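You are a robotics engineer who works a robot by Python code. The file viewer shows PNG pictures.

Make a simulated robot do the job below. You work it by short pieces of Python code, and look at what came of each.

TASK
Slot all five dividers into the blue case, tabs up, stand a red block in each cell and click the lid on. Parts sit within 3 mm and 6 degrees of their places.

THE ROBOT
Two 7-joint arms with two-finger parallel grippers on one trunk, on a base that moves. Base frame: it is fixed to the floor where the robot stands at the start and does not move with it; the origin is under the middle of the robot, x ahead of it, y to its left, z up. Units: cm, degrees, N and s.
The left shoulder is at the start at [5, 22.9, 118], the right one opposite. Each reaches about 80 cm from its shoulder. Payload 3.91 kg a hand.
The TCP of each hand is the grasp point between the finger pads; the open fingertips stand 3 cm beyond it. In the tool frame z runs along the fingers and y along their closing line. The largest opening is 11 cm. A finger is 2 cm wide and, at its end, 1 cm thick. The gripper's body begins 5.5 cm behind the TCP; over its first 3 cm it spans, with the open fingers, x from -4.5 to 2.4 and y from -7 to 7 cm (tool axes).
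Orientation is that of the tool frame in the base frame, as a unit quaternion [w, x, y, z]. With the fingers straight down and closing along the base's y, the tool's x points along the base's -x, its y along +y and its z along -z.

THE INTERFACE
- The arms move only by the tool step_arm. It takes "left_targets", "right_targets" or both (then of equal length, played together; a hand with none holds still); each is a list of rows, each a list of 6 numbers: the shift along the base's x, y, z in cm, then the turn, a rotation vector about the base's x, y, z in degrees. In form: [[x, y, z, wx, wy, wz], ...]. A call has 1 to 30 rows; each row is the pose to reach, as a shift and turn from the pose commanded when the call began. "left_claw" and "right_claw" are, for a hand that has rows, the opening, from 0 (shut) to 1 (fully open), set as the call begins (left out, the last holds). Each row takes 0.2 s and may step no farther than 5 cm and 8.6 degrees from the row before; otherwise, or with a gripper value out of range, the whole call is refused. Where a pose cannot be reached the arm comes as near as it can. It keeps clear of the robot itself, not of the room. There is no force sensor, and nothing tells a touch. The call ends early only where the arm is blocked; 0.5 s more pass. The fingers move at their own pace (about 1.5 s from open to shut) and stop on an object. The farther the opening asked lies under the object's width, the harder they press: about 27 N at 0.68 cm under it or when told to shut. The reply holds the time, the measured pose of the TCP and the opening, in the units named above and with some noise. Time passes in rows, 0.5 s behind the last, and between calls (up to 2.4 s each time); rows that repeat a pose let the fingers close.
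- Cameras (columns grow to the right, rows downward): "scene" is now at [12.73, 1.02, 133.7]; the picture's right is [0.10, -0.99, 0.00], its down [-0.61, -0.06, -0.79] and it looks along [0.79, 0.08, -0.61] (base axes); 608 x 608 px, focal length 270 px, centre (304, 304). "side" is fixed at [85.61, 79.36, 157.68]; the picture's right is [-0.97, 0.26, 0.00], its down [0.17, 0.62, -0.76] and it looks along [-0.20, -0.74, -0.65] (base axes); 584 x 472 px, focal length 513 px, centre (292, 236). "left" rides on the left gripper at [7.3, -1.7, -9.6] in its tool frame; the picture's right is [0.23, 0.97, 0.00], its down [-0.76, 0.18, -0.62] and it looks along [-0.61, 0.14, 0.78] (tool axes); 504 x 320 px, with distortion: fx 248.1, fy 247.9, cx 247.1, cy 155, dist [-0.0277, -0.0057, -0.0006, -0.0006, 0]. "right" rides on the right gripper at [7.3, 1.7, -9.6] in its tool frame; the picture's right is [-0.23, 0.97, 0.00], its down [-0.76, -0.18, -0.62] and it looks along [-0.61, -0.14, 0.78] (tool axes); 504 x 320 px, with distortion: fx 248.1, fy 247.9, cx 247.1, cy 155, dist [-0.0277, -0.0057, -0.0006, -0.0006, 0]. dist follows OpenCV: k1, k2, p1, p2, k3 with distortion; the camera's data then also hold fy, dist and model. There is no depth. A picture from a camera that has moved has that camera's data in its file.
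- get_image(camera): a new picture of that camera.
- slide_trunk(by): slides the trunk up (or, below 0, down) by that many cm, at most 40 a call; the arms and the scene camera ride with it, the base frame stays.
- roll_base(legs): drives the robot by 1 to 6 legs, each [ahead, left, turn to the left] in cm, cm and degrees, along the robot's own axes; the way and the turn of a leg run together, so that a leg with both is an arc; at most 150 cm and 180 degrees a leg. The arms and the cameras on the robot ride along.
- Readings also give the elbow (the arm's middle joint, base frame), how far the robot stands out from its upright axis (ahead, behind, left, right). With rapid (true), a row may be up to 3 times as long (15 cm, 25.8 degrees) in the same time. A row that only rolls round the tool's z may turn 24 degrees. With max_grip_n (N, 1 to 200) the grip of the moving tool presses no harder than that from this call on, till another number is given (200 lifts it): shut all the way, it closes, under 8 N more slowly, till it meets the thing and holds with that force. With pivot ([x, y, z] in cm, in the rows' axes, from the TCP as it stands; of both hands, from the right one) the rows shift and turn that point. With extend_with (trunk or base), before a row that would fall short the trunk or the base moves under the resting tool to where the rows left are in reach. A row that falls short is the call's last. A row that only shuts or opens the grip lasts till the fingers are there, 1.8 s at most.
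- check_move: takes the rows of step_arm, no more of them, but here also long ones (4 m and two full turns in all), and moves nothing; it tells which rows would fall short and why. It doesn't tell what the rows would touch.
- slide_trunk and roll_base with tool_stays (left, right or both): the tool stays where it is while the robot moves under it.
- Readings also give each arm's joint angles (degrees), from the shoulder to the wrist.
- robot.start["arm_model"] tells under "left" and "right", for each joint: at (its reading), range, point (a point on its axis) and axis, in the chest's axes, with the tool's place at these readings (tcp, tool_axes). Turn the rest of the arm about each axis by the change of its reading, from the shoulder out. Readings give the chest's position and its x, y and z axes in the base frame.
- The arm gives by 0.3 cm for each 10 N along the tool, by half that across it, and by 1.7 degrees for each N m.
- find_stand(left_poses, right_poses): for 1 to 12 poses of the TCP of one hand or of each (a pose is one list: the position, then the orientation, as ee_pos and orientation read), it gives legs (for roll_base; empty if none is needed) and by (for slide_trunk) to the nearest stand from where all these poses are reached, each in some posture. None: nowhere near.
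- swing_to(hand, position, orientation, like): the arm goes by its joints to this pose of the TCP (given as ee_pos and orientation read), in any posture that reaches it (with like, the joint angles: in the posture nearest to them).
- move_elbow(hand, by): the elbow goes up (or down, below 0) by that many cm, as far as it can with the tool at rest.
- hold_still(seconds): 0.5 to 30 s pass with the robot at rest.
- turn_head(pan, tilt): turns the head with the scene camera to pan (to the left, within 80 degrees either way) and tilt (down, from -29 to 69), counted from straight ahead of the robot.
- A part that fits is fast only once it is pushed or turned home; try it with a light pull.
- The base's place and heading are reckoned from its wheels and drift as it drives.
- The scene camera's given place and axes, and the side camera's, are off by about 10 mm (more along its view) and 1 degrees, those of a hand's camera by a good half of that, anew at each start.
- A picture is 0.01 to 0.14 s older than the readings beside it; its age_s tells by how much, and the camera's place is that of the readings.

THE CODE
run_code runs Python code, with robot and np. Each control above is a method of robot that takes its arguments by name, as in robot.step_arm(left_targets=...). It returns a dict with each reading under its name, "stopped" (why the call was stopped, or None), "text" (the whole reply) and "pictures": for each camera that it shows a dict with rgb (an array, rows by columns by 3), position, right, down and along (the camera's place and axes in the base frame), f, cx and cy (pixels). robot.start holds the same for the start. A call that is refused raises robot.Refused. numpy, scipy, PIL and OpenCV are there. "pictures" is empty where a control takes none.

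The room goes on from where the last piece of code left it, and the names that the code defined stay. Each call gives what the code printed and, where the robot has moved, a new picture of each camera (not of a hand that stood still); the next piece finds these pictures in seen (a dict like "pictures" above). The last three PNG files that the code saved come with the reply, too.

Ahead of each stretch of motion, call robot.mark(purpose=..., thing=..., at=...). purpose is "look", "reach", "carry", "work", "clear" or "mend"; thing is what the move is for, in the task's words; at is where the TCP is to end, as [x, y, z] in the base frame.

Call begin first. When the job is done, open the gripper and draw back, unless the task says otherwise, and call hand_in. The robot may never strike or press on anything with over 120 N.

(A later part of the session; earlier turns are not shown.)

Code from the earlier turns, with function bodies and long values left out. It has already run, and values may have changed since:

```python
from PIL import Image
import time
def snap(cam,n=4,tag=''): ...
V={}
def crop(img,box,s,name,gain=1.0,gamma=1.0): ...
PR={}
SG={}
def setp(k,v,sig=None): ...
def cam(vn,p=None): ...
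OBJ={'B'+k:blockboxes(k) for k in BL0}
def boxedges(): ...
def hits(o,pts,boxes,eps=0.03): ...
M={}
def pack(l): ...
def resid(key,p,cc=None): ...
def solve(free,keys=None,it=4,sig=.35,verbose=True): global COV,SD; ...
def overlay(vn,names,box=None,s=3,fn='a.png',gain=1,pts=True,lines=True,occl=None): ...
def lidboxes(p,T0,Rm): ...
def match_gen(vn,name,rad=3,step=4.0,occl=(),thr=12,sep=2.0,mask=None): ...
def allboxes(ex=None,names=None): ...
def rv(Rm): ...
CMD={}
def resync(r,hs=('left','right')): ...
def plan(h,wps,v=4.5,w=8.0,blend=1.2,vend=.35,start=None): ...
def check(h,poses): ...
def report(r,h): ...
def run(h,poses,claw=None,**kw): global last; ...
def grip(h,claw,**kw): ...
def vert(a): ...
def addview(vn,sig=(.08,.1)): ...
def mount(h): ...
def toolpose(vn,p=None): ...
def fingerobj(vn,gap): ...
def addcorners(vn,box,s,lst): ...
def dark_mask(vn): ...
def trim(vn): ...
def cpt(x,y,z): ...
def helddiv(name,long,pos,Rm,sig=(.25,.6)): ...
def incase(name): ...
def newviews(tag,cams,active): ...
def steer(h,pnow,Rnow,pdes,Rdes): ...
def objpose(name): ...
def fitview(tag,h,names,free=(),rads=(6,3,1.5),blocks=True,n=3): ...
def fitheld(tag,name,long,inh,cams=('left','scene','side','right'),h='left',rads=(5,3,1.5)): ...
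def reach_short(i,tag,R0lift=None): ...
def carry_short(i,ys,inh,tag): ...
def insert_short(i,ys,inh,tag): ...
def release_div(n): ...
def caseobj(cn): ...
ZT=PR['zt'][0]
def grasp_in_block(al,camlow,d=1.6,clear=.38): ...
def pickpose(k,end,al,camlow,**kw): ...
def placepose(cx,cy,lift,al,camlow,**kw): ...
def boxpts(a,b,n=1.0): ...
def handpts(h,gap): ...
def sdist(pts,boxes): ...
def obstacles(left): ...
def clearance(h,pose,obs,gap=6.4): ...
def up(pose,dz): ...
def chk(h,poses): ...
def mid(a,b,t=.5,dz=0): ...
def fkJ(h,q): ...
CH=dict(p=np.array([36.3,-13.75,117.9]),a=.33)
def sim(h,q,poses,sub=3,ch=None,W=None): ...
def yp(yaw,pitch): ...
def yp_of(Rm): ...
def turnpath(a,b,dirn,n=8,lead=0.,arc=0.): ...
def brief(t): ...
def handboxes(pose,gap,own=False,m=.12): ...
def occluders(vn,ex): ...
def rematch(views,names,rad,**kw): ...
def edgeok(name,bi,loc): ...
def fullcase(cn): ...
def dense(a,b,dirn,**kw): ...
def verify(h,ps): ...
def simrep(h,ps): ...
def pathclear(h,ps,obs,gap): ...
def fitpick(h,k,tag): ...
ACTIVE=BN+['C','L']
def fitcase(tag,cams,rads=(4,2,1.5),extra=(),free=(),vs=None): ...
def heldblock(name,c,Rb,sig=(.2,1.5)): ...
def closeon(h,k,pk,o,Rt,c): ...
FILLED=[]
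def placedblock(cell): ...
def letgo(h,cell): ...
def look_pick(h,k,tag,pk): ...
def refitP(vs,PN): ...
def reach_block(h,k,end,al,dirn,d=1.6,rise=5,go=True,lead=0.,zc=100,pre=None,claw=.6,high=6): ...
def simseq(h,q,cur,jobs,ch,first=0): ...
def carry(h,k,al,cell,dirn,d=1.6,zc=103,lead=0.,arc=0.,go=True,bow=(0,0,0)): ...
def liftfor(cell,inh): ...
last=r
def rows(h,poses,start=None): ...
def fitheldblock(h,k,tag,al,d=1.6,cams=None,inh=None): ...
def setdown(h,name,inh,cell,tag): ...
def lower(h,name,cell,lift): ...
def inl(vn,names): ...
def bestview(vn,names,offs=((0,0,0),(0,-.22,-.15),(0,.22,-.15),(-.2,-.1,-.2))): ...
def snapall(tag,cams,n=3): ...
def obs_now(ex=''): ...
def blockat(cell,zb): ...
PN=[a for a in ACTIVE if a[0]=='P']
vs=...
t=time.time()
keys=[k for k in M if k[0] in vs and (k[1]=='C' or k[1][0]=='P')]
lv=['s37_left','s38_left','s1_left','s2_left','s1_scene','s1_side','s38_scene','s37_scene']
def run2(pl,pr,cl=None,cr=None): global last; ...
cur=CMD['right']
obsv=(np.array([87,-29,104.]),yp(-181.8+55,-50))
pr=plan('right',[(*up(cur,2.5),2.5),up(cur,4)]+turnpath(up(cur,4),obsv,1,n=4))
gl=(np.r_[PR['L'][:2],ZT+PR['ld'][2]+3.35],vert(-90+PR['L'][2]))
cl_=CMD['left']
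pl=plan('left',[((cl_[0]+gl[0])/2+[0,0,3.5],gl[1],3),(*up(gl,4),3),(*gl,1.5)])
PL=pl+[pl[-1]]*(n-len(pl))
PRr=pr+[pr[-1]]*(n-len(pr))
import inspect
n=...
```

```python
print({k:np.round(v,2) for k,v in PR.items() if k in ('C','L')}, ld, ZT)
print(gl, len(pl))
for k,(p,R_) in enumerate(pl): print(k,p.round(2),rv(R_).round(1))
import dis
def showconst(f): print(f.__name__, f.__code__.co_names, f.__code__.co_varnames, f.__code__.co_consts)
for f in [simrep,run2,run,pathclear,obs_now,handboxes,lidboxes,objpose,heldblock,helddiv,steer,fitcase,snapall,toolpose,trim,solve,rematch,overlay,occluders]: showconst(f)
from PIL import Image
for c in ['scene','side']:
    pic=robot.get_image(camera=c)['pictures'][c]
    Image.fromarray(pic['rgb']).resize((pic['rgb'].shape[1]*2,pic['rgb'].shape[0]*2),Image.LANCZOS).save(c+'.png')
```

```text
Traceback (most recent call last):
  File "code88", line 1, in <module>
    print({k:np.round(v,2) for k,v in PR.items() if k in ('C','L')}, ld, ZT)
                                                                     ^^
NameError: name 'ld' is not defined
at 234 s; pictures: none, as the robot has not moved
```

```python
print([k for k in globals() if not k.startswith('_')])
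for k in ['gl','pl','pr','OBJ']:
    if k in globals(): print(k, type(globals()[k]))
from PIL import Image
for c in ['scene','side']:
    pic=robot.get_image(camera=c)['pictures'][c]
    Image.fromarray(pic['rgb']).resize((pic['rgb'].shape[1]*2,pic['rgb'].shape[0]*2),Image.LANCZOS).save(c+'.png')
```

```text
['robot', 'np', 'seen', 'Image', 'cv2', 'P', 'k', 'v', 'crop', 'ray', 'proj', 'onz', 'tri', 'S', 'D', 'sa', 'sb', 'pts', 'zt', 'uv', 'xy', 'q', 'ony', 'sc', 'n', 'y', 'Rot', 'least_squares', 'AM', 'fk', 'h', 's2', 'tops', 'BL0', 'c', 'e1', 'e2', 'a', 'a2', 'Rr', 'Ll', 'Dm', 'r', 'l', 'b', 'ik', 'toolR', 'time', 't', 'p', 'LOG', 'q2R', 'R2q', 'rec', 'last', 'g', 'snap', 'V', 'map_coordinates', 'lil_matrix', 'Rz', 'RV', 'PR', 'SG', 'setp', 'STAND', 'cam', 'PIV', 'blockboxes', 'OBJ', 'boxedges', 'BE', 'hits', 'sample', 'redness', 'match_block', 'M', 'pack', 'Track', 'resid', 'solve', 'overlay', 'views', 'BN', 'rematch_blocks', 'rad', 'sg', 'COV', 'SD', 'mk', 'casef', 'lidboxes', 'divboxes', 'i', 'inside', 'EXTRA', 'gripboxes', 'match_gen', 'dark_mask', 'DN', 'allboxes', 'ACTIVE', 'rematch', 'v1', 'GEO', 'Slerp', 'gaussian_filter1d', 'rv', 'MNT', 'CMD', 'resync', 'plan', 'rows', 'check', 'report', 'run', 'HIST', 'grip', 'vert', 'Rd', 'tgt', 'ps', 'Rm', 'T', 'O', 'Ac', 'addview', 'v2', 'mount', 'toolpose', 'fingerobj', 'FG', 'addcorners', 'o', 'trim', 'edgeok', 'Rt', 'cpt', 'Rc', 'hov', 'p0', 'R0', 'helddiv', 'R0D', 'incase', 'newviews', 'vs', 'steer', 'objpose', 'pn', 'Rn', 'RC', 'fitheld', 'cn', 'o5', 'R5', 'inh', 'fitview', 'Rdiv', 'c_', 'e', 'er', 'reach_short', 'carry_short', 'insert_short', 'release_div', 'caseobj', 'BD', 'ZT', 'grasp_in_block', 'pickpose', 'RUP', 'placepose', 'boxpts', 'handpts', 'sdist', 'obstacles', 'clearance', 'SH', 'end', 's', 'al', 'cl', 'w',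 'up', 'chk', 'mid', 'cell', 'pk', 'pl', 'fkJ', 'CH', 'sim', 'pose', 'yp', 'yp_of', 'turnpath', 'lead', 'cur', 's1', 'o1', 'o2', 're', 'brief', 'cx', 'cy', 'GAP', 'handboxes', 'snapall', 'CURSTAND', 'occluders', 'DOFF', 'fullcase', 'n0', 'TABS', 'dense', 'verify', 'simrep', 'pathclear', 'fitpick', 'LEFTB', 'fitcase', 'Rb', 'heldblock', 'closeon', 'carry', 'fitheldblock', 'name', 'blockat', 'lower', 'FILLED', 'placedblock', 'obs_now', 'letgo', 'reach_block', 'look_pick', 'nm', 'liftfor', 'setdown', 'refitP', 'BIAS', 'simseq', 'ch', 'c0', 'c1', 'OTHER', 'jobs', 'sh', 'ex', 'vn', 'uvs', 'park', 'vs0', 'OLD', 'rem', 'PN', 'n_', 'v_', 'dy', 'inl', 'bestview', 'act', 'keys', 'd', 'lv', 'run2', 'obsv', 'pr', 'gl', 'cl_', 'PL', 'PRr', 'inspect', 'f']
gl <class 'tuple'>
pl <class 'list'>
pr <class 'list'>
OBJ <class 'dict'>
at 234 s; pictures: scene.png, side.png
```

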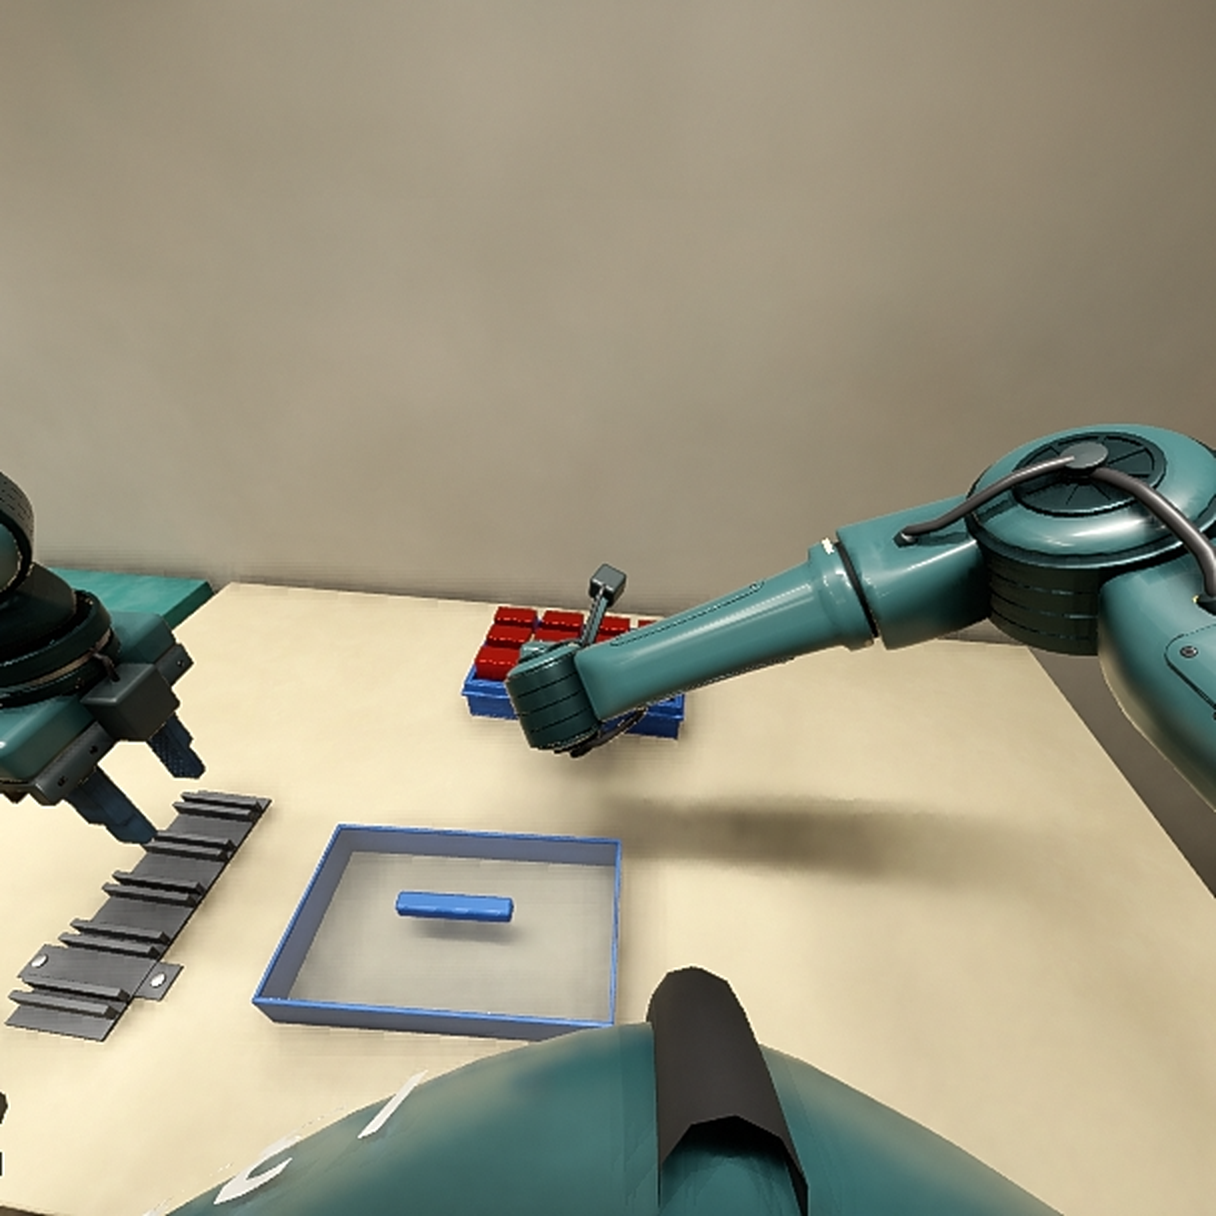

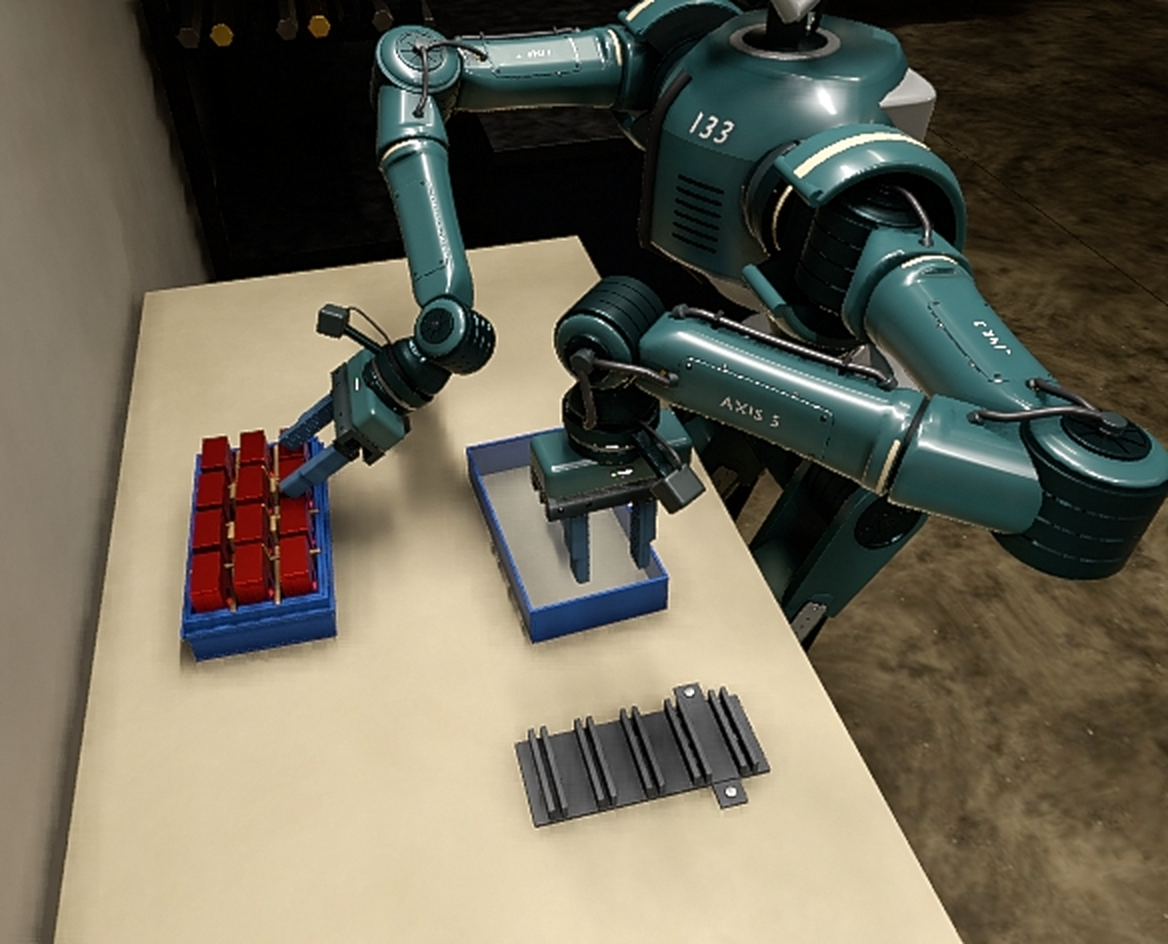

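```python
print(gl, len(pl))
for k,(p_,R_) in enumerate(pl): print(k,p_.round(2),rv(R_).round(1))
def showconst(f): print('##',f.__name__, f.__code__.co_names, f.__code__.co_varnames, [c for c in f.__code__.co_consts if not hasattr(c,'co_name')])
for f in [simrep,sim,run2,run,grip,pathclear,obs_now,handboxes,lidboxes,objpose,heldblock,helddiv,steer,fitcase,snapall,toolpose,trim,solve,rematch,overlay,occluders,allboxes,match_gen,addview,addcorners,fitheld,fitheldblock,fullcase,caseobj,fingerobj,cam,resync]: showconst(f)
print({k:np.round(v,3).tolist() for k,v in PR.items() if not k.startswith(('T','v','s'))})
print(list(PR.keys()))
```

```text
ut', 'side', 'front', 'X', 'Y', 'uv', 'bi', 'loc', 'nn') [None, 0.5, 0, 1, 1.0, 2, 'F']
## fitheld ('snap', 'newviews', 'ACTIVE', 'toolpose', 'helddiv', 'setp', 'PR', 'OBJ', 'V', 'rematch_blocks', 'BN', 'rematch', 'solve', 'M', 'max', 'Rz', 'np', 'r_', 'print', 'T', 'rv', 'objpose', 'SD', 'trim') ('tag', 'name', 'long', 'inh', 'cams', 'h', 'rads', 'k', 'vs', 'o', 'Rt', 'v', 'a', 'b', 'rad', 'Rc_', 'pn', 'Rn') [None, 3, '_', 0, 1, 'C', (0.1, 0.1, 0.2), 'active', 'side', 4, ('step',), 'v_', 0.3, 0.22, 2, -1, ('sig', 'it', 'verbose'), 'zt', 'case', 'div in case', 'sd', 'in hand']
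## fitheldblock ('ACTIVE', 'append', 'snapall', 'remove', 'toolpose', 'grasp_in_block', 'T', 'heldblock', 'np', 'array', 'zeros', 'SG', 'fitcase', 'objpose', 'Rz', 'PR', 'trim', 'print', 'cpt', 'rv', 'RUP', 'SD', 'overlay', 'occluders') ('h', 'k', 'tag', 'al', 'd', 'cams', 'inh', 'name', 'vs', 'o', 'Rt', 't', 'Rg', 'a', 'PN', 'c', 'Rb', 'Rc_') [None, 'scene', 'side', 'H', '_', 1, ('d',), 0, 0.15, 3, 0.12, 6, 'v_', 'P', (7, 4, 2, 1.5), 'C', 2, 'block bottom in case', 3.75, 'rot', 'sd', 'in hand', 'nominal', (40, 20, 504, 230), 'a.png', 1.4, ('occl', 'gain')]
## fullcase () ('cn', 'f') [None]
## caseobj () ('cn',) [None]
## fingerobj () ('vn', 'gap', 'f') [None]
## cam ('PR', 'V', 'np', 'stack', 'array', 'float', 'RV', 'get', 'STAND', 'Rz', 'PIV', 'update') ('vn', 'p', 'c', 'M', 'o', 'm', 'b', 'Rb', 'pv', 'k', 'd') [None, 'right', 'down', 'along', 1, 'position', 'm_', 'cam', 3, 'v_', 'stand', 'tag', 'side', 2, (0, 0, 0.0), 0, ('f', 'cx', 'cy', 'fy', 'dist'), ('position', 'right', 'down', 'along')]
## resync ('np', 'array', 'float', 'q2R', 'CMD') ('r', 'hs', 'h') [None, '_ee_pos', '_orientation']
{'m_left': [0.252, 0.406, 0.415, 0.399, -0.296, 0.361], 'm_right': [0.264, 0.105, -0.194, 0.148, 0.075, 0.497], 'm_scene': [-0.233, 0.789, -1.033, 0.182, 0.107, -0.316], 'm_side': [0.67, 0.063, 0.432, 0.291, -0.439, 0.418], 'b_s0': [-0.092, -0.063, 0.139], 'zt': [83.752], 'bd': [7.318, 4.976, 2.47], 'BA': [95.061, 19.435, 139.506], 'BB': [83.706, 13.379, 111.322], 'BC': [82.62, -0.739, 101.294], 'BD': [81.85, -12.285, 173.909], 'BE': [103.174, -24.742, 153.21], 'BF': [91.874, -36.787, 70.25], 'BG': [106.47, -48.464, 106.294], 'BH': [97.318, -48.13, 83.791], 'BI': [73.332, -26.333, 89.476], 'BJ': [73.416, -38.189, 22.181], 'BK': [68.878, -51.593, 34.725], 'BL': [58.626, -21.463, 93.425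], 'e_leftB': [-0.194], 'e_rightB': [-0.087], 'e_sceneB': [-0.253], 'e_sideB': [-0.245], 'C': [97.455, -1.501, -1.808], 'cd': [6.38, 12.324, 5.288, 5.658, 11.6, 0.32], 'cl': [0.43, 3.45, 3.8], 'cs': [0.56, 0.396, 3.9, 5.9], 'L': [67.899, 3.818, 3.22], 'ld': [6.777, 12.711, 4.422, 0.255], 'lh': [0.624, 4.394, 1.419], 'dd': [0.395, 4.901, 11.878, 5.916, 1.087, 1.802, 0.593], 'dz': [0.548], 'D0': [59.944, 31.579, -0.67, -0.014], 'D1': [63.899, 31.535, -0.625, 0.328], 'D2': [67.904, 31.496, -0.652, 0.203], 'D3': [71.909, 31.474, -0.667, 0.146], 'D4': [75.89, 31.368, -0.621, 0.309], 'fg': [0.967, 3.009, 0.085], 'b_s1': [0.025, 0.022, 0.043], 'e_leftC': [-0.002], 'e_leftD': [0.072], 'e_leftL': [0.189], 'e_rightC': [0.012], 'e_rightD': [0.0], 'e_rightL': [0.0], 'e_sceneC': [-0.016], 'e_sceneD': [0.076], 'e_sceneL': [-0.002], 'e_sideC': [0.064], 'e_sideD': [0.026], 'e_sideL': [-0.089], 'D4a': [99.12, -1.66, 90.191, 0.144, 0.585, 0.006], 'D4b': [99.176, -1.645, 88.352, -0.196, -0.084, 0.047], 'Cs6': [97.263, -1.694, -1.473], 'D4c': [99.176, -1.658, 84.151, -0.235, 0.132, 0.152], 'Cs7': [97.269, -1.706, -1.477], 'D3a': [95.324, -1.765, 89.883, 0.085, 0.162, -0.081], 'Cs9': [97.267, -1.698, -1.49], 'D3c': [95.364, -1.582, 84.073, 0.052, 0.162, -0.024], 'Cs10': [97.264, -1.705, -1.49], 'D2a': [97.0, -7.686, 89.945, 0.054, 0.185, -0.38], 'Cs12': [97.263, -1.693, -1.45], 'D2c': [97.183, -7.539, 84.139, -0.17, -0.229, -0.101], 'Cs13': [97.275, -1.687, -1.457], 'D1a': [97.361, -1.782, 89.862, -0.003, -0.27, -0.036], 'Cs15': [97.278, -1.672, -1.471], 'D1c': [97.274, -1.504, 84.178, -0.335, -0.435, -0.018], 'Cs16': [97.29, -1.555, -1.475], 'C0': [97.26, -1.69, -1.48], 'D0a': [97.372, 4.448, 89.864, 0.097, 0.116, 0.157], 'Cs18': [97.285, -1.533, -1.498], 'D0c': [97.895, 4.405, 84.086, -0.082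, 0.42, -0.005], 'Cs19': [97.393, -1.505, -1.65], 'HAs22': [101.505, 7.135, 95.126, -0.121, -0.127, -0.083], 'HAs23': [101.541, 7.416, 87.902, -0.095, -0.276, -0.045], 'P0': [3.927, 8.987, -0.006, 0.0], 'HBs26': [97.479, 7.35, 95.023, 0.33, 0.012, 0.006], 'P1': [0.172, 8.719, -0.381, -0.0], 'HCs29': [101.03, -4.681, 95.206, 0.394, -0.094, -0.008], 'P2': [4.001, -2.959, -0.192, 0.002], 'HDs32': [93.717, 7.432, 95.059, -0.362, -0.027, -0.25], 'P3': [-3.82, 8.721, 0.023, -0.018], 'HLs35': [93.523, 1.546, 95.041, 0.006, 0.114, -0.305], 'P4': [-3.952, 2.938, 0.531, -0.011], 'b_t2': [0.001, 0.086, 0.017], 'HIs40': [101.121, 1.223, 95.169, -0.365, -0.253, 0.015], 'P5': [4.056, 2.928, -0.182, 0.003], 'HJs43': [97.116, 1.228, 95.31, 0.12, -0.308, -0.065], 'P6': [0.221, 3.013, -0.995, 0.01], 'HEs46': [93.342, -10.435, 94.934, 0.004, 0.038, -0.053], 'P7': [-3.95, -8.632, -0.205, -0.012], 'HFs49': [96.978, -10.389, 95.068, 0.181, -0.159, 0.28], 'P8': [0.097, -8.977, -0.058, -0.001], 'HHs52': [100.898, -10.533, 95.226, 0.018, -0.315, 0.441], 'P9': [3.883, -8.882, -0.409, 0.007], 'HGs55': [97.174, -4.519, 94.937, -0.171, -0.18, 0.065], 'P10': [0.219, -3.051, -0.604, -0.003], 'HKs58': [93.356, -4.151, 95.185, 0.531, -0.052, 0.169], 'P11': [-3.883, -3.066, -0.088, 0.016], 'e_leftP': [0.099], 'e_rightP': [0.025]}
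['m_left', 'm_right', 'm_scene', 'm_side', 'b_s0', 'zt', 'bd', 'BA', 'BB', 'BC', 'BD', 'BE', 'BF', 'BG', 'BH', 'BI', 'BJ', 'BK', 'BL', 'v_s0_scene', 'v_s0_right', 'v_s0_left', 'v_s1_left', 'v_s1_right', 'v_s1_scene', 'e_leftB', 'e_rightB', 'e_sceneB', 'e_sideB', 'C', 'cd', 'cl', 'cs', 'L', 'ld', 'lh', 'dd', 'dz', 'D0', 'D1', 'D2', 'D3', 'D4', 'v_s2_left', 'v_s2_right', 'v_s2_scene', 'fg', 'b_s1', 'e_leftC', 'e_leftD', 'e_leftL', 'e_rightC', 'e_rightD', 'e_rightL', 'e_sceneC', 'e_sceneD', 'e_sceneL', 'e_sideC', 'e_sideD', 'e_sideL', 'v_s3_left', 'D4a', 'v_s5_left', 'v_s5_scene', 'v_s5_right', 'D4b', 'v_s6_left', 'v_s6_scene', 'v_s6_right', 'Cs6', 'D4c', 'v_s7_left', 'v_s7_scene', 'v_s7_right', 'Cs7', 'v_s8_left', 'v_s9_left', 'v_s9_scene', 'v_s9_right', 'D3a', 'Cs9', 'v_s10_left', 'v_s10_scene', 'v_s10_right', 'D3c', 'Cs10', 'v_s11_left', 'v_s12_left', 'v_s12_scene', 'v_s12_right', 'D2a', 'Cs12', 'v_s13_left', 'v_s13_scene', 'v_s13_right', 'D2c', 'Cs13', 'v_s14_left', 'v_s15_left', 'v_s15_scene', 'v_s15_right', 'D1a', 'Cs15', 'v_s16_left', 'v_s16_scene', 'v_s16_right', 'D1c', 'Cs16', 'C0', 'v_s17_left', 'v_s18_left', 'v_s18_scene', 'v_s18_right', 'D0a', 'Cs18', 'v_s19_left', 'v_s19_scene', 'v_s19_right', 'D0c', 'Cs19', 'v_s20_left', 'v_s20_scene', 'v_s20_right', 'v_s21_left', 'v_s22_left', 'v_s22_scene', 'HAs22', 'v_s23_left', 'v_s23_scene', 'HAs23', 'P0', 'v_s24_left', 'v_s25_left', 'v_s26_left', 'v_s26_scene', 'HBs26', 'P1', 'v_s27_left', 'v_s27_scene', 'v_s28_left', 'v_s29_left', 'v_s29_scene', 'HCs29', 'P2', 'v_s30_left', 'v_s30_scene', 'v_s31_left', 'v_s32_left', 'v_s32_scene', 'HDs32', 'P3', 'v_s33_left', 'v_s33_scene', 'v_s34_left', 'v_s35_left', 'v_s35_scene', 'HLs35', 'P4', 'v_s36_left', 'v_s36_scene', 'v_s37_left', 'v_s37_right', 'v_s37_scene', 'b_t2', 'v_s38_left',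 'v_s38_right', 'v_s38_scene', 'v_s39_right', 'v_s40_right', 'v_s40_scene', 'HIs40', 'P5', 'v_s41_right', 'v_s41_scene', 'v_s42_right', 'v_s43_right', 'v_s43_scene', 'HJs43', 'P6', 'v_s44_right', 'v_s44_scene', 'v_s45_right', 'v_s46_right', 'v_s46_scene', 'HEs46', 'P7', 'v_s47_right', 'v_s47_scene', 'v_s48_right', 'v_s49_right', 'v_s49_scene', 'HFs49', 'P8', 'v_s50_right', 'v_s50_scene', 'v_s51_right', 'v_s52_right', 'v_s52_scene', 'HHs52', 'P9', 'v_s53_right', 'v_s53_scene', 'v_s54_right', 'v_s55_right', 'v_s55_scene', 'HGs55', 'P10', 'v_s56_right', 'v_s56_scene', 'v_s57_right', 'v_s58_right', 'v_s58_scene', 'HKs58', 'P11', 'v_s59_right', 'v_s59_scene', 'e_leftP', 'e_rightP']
at 234 s; pictures: none, as the robot has not moved
```

```python
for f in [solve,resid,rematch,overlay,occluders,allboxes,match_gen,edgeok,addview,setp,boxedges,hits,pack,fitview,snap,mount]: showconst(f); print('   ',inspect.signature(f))
print(OBJ.keys())
print([ (np.round(b[0],2),np.round(b[1],2),np.round(b[2],2)) if len(b)==3 else b for b in OBJ['L'](PR)])
```

```text
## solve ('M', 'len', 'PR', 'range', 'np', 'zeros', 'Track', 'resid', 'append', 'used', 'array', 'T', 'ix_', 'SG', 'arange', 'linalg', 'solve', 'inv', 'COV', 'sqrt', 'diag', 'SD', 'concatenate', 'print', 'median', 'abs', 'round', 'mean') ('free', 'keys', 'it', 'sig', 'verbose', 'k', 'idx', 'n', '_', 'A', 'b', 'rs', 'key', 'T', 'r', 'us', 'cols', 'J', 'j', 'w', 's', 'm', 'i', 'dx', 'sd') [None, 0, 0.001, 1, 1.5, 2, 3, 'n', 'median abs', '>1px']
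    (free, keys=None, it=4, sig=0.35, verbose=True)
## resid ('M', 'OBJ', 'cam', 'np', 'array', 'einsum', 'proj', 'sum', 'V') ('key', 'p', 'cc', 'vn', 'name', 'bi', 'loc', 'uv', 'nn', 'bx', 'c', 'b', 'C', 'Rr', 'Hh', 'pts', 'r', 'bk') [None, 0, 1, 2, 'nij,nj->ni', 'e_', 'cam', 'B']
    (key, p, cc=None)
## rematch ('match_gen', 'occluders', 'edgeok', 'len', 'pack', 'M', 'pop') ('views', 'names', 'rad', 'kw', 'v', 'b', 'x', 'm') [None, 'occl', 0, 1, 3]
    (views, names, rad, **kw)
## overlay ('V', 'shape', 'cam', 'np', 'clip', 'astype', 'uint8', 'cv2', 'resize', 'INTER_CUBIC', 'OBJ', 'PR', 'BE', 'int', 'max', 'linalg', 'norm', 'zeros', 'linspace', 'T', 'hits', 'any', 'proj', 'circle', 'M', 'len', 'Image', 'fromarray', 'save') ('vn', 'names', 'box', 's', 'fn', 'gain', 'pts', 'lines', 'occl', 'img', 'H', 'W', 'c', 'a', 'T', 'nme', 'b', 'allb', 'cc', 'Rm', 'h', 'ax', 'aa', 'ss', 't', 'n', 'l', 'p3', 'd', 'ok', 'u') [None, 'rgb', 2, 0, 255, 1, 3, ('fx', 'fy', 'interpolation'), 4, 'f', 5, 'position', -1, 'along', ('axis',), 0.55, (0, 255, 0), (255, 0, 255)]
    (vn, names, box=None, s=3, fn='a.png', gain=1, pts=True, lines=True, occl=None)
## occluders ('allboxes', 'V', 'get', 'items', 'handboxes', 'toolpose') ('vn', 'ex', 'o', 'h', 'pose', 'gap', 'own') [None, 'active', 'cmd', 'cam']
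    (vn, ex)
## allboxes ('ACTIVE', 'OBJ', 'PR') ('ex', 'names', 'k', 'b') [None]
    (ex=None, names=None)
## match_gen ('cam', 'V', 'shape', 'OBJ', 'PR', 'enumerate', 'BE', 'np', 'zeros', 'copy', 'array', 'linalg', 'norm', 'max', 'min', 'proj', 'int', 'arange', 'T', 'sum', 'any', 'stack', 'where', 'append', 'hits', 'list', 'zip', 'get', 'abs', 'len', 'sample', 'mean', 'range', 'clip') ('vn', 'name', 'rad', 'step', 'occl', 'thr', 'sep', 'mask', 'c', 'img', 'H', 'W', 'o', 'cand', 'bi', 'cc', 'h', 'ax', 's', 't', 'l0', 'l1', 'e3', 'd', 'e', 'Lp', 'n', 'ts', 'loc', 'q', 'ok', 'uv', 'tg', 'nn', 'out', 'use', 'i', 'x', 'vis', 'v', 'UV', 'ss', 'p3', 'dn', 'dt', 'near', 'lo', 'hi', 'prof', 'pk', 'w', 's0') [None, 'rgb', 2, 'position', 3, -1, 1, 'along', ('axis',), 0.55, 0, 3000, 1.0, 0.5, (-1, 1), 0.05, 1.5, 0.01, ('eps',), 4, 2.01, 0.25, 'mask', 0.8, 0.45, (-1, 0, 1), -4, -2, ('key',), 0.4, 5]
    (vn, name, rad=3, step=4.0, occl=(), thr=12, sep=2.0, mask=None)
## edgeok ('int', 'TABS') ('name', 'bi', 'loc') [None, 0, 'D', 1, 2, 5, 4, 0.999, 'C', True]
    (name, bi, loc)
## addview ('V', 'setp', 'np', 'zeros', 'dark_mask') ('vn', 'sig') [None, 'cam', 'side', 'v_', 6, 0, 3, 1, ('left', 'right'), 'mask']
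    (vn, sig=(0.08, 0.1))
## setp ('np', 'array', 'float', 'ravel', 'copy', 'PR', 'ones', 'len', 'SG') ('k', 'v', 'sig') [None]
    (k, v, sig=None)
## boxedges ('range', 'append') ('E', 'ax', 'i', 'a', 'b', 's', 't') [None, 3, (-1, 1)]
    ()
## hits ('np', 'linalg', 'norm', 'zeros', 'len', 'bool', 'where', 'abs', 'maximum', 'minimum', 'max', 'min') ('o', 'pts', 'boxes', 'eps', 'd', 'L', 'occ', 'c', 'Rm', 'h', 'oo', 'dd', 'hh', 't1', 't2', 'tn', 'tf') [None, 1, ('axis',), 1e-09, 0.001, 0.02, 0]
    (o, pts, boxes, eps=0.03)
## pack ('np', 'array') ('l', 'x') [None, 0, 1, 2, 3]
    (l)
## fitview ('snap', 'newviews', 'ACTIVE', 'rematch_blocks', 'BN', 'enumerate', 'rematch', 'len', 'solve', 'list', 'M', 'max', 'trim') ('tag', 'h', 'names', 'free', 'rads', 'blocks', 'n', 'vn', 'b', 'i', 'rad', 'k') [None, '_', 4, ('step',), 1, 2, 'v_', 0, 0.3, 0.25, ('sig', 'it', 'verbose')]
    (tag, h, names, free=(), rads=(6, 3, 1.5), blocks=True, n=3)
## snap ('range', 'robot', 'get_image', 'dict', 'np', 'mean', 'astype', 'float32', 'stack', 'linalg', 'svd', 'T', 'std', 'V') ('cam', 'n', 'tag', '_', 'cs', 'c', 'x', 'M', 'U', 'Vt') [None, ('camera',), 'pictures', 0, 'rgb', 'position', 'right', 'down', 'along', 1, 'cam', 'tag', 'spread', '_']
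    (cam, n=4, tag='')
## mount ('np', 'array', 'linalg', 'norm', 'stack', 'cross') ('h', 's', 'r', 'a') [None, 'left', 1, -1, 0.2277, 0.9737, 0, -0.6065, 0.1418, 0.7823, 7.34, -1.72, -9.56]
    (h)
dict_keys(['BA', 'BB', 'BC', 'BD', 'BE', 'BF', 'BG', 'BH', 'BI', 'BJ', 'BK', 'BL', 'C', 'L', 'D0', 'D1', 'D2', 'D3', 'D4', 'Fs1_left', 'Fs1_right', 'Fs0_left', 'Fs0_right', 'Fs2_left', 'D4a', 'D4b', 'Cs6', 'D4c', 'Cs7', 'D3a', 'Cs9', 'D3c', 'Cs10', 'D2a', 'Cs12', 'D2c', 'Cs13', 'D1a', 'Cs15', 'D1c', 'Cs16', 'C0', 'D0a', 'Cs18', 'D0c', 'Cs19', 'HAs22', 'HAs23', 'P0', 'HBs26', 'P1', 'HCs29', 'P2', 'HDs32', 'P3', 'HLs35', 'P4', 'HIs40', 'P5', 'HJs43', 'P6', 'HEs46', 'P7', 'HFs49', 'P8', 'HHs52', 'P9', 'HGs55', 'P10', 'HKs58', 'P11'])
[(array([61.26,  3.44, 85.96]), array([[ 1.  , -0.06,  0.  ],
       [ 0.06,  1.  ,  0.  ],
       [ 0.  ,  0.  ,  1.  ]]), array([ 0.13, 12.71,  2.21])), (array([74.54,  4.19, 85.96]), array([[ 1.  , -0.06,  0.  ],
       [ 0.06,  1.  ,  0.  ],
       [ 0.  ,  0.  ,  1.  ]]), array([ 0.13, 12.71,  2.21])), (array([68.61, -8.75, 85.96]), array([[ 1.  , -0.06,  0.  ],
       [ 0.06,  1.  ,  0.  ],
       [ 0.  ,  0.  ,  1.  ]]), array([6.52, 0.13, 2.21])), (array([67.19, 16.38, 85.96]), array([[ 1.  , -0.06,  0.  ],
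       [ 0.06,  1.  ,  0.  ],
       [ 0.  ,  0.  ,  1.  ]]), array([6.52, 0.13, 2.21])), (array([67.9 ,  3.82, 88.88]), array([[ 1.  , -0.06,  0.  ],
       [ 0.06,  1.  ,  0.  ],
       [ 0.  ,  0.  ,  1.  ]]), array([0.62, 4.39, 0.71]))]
at 234 s; pictures: none, as the robot has not moved
```

```python
c0=CMD['right']
print(yp_of(c0[1]) if 'yp_of' in globals() else '')
def camof(h,pose):
    o,Rm=mount(h)
    return None
print([np.round(x,2) for x in mount('right')])
for pos,yw,pt in [((84,-28,101),-181.8,-55),((84,-28,101),-165,-55),((84,-28,101),-155,-50),((84,-28,101),-145,-45),((86,-29,99),-140,-40),((86,-30,99),-130,-35),((84,-28,101),-150,-65)]:
    e=(np.array(pos,float),yp(yw,pt))
    ps=plan('right',[up(c0,4)+(2.5,),e],blend=1.5)
    print(pos,yw,pt,len(ps),'finger dir',e[1][:,2].round(2)); simrep('right',ps)
```

```text
(np.float64(178.20465048809106), np.float64(-55.304197893539246))
[array([ 7.34,  1.72, -9.56]), array([[-0.23, -0.76, -0.61],
       [ 0.97, -0.18, -0.14],
       [ 0.  , -0.62,  0.78]])]
(84, -28, 101) -181.8 -55 10 finger dir [ 0.82 -0.03 -0.57]
sim end [ 118.   41. -133.  137. -151.   73.  117.] elbow [ 66. -53. 127.] min elbow z 120.8 err 0.0
(84, -28, 101) -165 -55 10 finger dir [ 0.79  0.21 -0.57]
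sim end [ 122.   51. -139.  137. -160.   54.  104.] elbow [ 62. -57. 127.] min elbow z 120.8 err 0.0
(84, -28, 101) -155 -50 10 finger dir [ 0.69  0.32 -0.64]
sim end [ 127.   54. -141.  134. -149.   39.   88.] elbow [ 60. -58. 128.] min elbow z 120.8 err 0.0
(84, -28, 101) -145 -45 10 finger dir [ 0.58  0.41 -0.71]
sim end [ 134.   51. -147.  130. -132.   25.   68.] elbow [ 60. -58. 130.] min elbow z 120.8 err 1.13
(86, -29, 99) -140 -40 10 finger dir [ 0.49  0.41 -0.77]
sim end [ 134.   46. -147.  122. -112.   17.   46.] elbow [ 61. -56. 132.] min elbow z 120.8 err 6.22
(86, -30, 99) -130 -35 12 finger dir [ 0.37  0.44 -0.82]
sim end [ 130.   50. -147.  116.  -75.   24.   -0.] elbow [ 61. -57. 130.] min elbow z 120.8 err 7.99
(84, -28, 101) -150 -65 10 finger dir [ 0.78  0.45 -0.42]
sim end [  98.   69. -119.  136. -164.   37.   84.] elbow [ 57. -62. 118.] min elbow z 118.2 err 7.67
at 234 s; pictures: none, as the robot has not moved
```

```python
obsv=(np.array([85,-27.5,99.5]),yp(-157,-50))
pr=plan('right',[up(c0,4)+(2.5,),(np.array([89,-13,100.5]),yp(-174,-53)),obsv],blend=1.5)
simrep('right',pr); simrep('left',pl)
ch=dict(CH); ch['p']=np.array(last['chest position']); 
print(CH)
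o=sim('right',last['right_joint angles'],pr,ch=dict(p=np.array(last['chest position']),a=0.3))
for x in o: print([np.round(y,1) for y in x])
t,Rm_=mount('right'); cp=obsv[0]+obsv[1]@t; Rcam=obsv[1]@Rm_
for pt_ in [(-6.8,-12.7,3.8),(6.8,-12.7,3.8),(-6.8,12.7,3.8),(-6.8,0,3.8),(-6.8,-12.7,13),(6.8,-12.7,13)]:
    X=Rcam.T@(cpt(*pt_)-cp); print(pt_,(247+248*X[0]/X[2]).round(),(155+248*X[1]/X[2]).round(),X[2].round(1))
n=max(len(pl),len(pr))
for i in range(n):
    a_=pl[min(i,len(pl)-1)]; b_=pr[min(i,len(pr)-1)]
    print(i,a_[0].round(1),b_[0].round(1),pathclear('left',[a_],handboxes(b_,6.6),4.0))
print('right vs things',pathclear('right',pr,obs_now(),6.6))
print('left vs things',pathclear('left',pl,obs_now(),4.0))
```

```text
sim end [ 121.   52. -139.  132. -152.   42.   91.] elbow [ 62. -58. 127.] min elbow z 120.8 err 0.0
sim end [  87.   48. -103.  136.   78.  -81.    2.] elbow [ 66.  33. 116.] min elbow z 115.7 err 0.0
{'p': array([ 38.58, -11.38, 117.51]), 'a': 0.33}
[array([  98.4,   -4.7, -120.5,   91.1, -138.8,   75.4,  117.3]), np.float64(0.0), array([ 74.2, -29.7, 120.8])]
[array([  99.8,   -4.1, -119.5,   92.1, -137.8,   75.7,  116.5]), np.float64(0.0), array([ 74.1, -30.1, 121.6])]
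[array([ 102.3,   -0.9, -118.8,   96.4, -137.1,   75.4,  115.7]), np.float64(0.0), array([ 74.1, -31.8, 123. ])]
[array([ 105.6,    5.2, -118.8,  103.7, -137.5,   73.7,  114.6]), np.float64(0.0), array([ 73.8, -35.1, 124.7])]
[array([ 108.6,   14.1, -120.6,  112.8, -140.2,   69.8,  113. ]), np.float64(0.0), array([ 72.8, -39.9, 126.1])]
[array([ 111.5,   24.2, -123.9,  121. , -144.3,   64. ,  109.7]), np.float64(0.0), array([ 71. , -45.2, 126.9])]
[array([ 114.3,   35. , -128.6,  127.1, -148.9,   56.4,  104.4]), np.float64(0.0), array([ 68.1, -50.5, 127. ])]
[array([ 117.4,   44.2, -133.5,  130.4, -151.7,   48.8,   98.1]), np.float64(0.0), array([ 65. , -54.6, 126.8])]
[array([ 120. ,   49.7, -137.1,  131.6, -152.4,   43.5,   93.3]), np.float64(0.0), array([ 62.7, -56.8, 126.6])]
[array([ 121. ,   51.5, -138.5,  131.8, -152.4,   41.6,   91.4]), np.float64(0.0), array([ 61.9, -57.5, 126.5])]
(-6.8, -12.7, 3.8) 161.0 102.0 27.3
(6.8, -12.7, 3.8) 198.0 -5.0 29.1
(-6.8, 12.7, 3.8) -6.0 64.0 32.8
(-6.8, 0, 3.8) 70.0 82.0 30.1
(-6.8, -12.7, 13) 97.0 54.0 18.4
(6.8, -12.7, 13) 156.0 -96.0 20.2
0 [ 68.3  22.8 101.8] [91.2 -4.4 94.9] [15.]
1 [ 68.3  20.8 101.4] [91.1 -4.5 96. ] [14.4]
2 [ 68.2  18.  100.9] [90.8 -5.7 97.6] [13.]
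3 [ 68.2  15.1 100.4] [90.2 -8.3 99.1] [13.5]
4 [68.1 12.3 99.5] [ 89.1 -12.3  99.9] [12.7]
5 [68.   9.6 98.3] [ 88.  -16.7 100.1] [11.5]
6 [68.   6.9 97. ] [ 86.8 -21.   99.9] [10.3]
7 [67.9  4.8 95.7] [ 85.8 -24.6  99.7] [8.9]
8 [67.9  3.9 94.3] [ 85.2 -26.8  99.6] [7.5]
9 [67.9  3.8 92.8] [ 85.  -27.5  99.5] [6.1]
10 [67.9  3.8 91.9] [ 85.  -27.5  99.5] [5.1]
11 [67.9  3.8 91.5] [ 85.  -27.5  99.5] [4.8]
right vs things [ 0.8  2.   3.5  5.1  6.   6.7  8.4 11.1 12.8 13.1]
left vs things [11.6 10.6  9.6  9.   7.5  5.7  4.5  3.3  2.1  1.3  0.5  0.2]
at 234 s; pictures: none, as the robot has not moved
```

```python
for pos,yw,pt in [((90,-27.5,100),-157,-55),((90,-27.5,100),-150,-55),((90,-27.5,100),-155,-60)]:
    obsv=(np.array(pos,float),yp(yw,pt))
    pr=plan('right',[up(c0,4)+(2.5,),(np.array([90.5,-13,100.3]),yp(-172,-55)),obsv],blend=1.5)
    simrep('right',pr)
    t,Rm_=mount('right'); cp=obsv[0]+obsv[1]@t; Rcam=obsv[1]@Rm_
    for pt_ in [(-6.8,-12.7,3.8),(6.8,-12.7,3.8),(-6.8,12.7,3.8),(-6.8,0,3.8),(-6.8,-12.7,13),(6.8,-12.7,13)]:
        X=Rcam.T@(cpt(*pt_)-cp); print('  ',pt_,(247+248*X[0]/X[2]).round(),(155+248*X[1]/X[2]).round(),X[2].round(1),end='')
    print()
# lid carry
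hv=(cpt(0,0,9.6+PR['ld'][2]+3.25),vert(-90+PR['C'][2]))
hm=(cpt(0,0,3.8+PR['ld'][2]+3.25),vert(-90+PR['C'][2]))
print(hv[0],hm[0])
pc=plan('left',[up(gl,8),(hv[0]+[-15,2.7,1.2],hv[1]),hv],start=gl)
simrep('left',pl+pc+plan('left',[hm],start=hv))
```

```text
sim end [ 118.   49. -137.  123. -159.   36.   96.] elbow [ 63. -56. 126.] min elbow z 120.8 err 0.0
   (-6.8, -12.7, 3.8) 152.0 157.0 27.3   (6.8, -12.7, 3.8) 194.0 52.0 30.1   (-6.8, 12.7, 3.8) -5.0 113.0 33.7   (-6.8, 0, 3.8) 65.0 133.0 30.5   (-6.8, -12.7, 13) 85.0 125.0 18.6   (6.8, -12.7, 13) 152.0 -18.0 21.4
sim end [ 120.   50. -140.  121. -159.   27.   91.] elbow [ 63. -57. 126.] min elbow z 120.8 err 0.0
   (-6.8, -12.7, 3.8) 158.0 143.0 27.6   (6.8, -12.7, 3.8) 211.0 43.0 30.0   (-6.8, 12.7, 3.8) 13.0 82.0 34.6   (-6.8, 0, 3.8) 78.0 110.0 31.1   (-6.8, -12.7, 13) 95.0 106.0 18.9   (6.8, -12.7, 13) 176.0 -31.0 21.3
sim end [ 111.   54. -131.  124. -164.   36.   95.] elbow [ 62. -58. 123.] min elbow z 120.8 err 2.04
   (-6.8, -12.7, 3.8) 156.0 164.0 27.5   (6.8, -12.7, 3.8) 204.0 65.0 31.2   (-6.8, 12.7, 3.8) 10.0 116.0 35.0   (-6.8, 0, 3.8) 75.0 137.0 31.3   (-6.8, -12.7, 13) 93.0 126.0 19.1   (6.8, -12.7, 13) 168.0 -3.0 22.8
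[ 97.45  -1.5  101.02] [97.45 -1.5  95.22]
sim end [ 89.  13. -96.  56.  93. -85. -50.] elbow [ 74.  17. 117.] min elbow z 115.7 err 0.0
at 234 s; pictures: none, as the robot has not moved
```

```python
obsv=(np.array([90,-27.5,100.]),yp(-157,-53))
pr=plan('right',[up(c0,4)+(2.5,),(np.array([90.5,-13,100.3]),yp(-173,-54)),obsv],blend=1.5)
simrep('right',pr)
print('right vs things',pathclear('right',pr,obs_now(),6.6))
robot.mark(purpose='reach',thing='lid',at=[float(x) for x in gl[0]])
r=run2(pl,pr)
print(last['text'])
```

```text
sim end [ 119.   48. -137.  122. -154.   36.   92.] elbow [ 63. -56. 126.] min elbow z 120.8 err 0.0
right vs things [ 0.8  1.9  3.4  4.9  5.7  6.1  7.3  9.7 11.5 12.1]
every row is in reach
left t 237.7 stop None cmd [67.9   3.82 91.52] err [0.14 0.11 0.17] rot [-0.07 -0.25  0.18] gap 3.99 q [86.8, 47.7, -103.2, 136.0, 77.1, -80.8, 2.5] chest 117.64
right t 237.7 stop None cmd [ 90.  -27.5 100. ] err [ 0.21 -0.27  0.42] rot [ 0.11  0.1  -0.26] gap 6.56 q [106.2, 54.7, -121.0, 122.2, -147.1, 40.8, 77.2] chest 117.64
time_s: 237.7
left_ee_pos: [68.04, 3.93, 91.69]
left_orientation: [0.002, 0.686, 0.728, 0.001]
left_finger_gap: 3.99
left_joint angles: [86.8, 47.7, -103.2, 136.0, 77.1, -80.8, 2.5]
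left_elbow: [65.69, 33.47, 115.85]
right_ee_pos: [90.21, -27.77, 100.42]
right_orientation: [-0.089, 0.878, 0.176, 0.437]
right_finger_gap: 6.56
right_joint angles: [106.2, 54.7, -121.0, 122.2, -147.1, 40.8, 77.2]
right_elbow: [62.66, -58.45, 121.98]
left joints allow a turn about the tool's z of: [170.0, -170.0]
right joints allow a turn about the tool's z of: [180.0, -270.0]
trunk travel left (down, up): [-39.6, 10.7]
robot x, y, heading: [38.53, -11.3, 0.1]
stands out: [55.8, 29.5, 50.9, 54.1]
chest position: [38.52, -11.25, 117.64]
chest axes: [[1.0, 0.0054, 0.0], [-0.0054, 1.0, 0.0], [0.0, 0.0, 1.0]]
head pan, tilt: [6.0, 37.6]
at 238 s; pictures: scene, right, left, side
```

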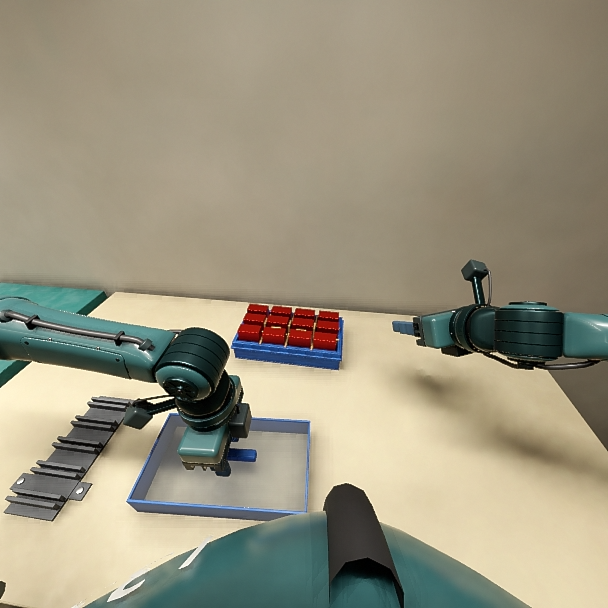

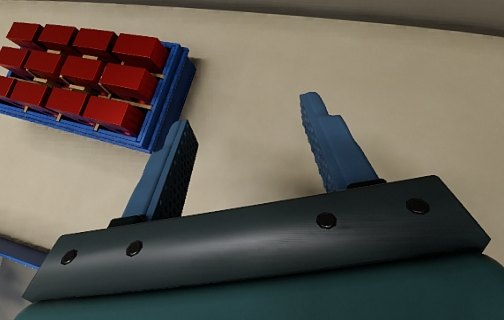

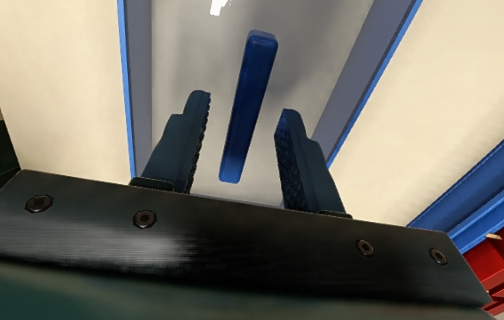

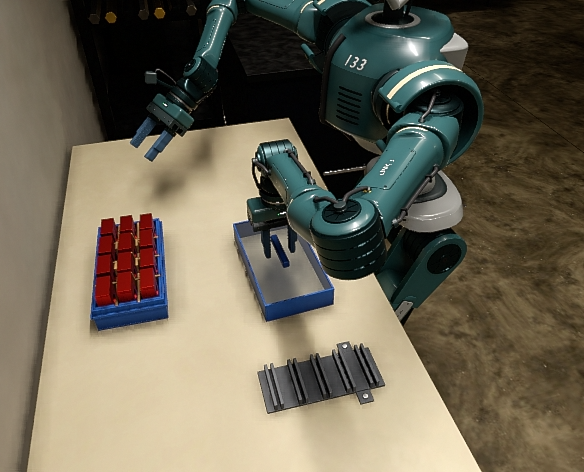

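```python
print(PR['L'],SG['L'],SG['ld'],SG['lh'])
vs=snapall('s60',['left','scene','side','right'])
print(vs,[V[v].get('active') for v in vs])
L0=PR['L'].copy()
for rad in (5,3,1.5):
    rematch(vs,['L'],rad,step=4)
    rematch([v for v in vs if 'left' not in v],['C']+['P%d'%i for i in range(12)],rad,step=3)
    solve(['v_'+v for v in vs if 'side' not in v],[k for k in M if k[0] in vs],it=3,sig=0.3,verbose=True)
trim('s60_left')
o,Rt=toolpose('s60_left')
print('tool seen',o,'lid centre in tool',Rt.T@(np.array([PR['L'][0],PR['L'][1],ZT+PR['ld'][2]])-o), 'rot',rv(Rt@vert(-90+PR['L'][2]).T))
overlay('s60_left',['L'],None,2.5,'a.png',gain=1.3,occl=occluders('s60_left',None))
overlay('s60_side',['L'],(215,190,360,335),7,'b.png',gain=1.3,occl=occluders('s60_side',None))
overlay('s60_right',['C']+['P%d'%i for i in range(12)],(0,0,220,170),5,'c.png',gain=1.5,occl=occluders('s60_right',None))
```

```text
[67.9   3.82  3.22] (array([2., 2., 4.]), array([68. ,  3.6,  2.5])) (array([0.4, 0.4, 0.4, 0.1]), array([ 6.7 , 12.6 ,  4.3 ,  0.25])) (array([0.3, 0.5, 0.5]), array([0.6, 4. , 1.2]))
['s60_left', 's60_scene', 's60_side', 's60_right'] [['C', 'L', 'P0', 'P1', 'P2', 'P3', 'P4', 'P5', 'P6', 'P7', 'P8', 'P9', 'P10', 'P11'], ['C', 'L', 'P0', 'P1', 'P2', 'P3', 'P4', 'P5', 'P6', 'P7', 'P8', 'P9', 'P10', 'P11'], ['C', 'L', 'P0', 'P1', 'P2', 'P3', 'P4', 'P5', 'P6', 'P7', 'P8', 'P9', 'P10', 'P11'], ['C', 'L', 'P0', 'P1', 'P2', 'P3', 'P4', 'P5', 'P6', 'P7', 'P8', 'P9', 'P10', 'P11']]
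n 2150 median abs 0.41 >1px 0.327
n 2211 median abs 0.272 >1px 0.149
n 2192 median abs 0.213 >1px 0.062
seen-cmd [-0.    0.21  0.18] [-0.05 -0.5   0.14]
tool seen [67.9   4.03 91.7 ] lid centre in tool [-0.2  -0.04  3.53] rot [-0.05 -0.5   0.14]
at 238 s; pictures: a.png, b.png, c.png
```

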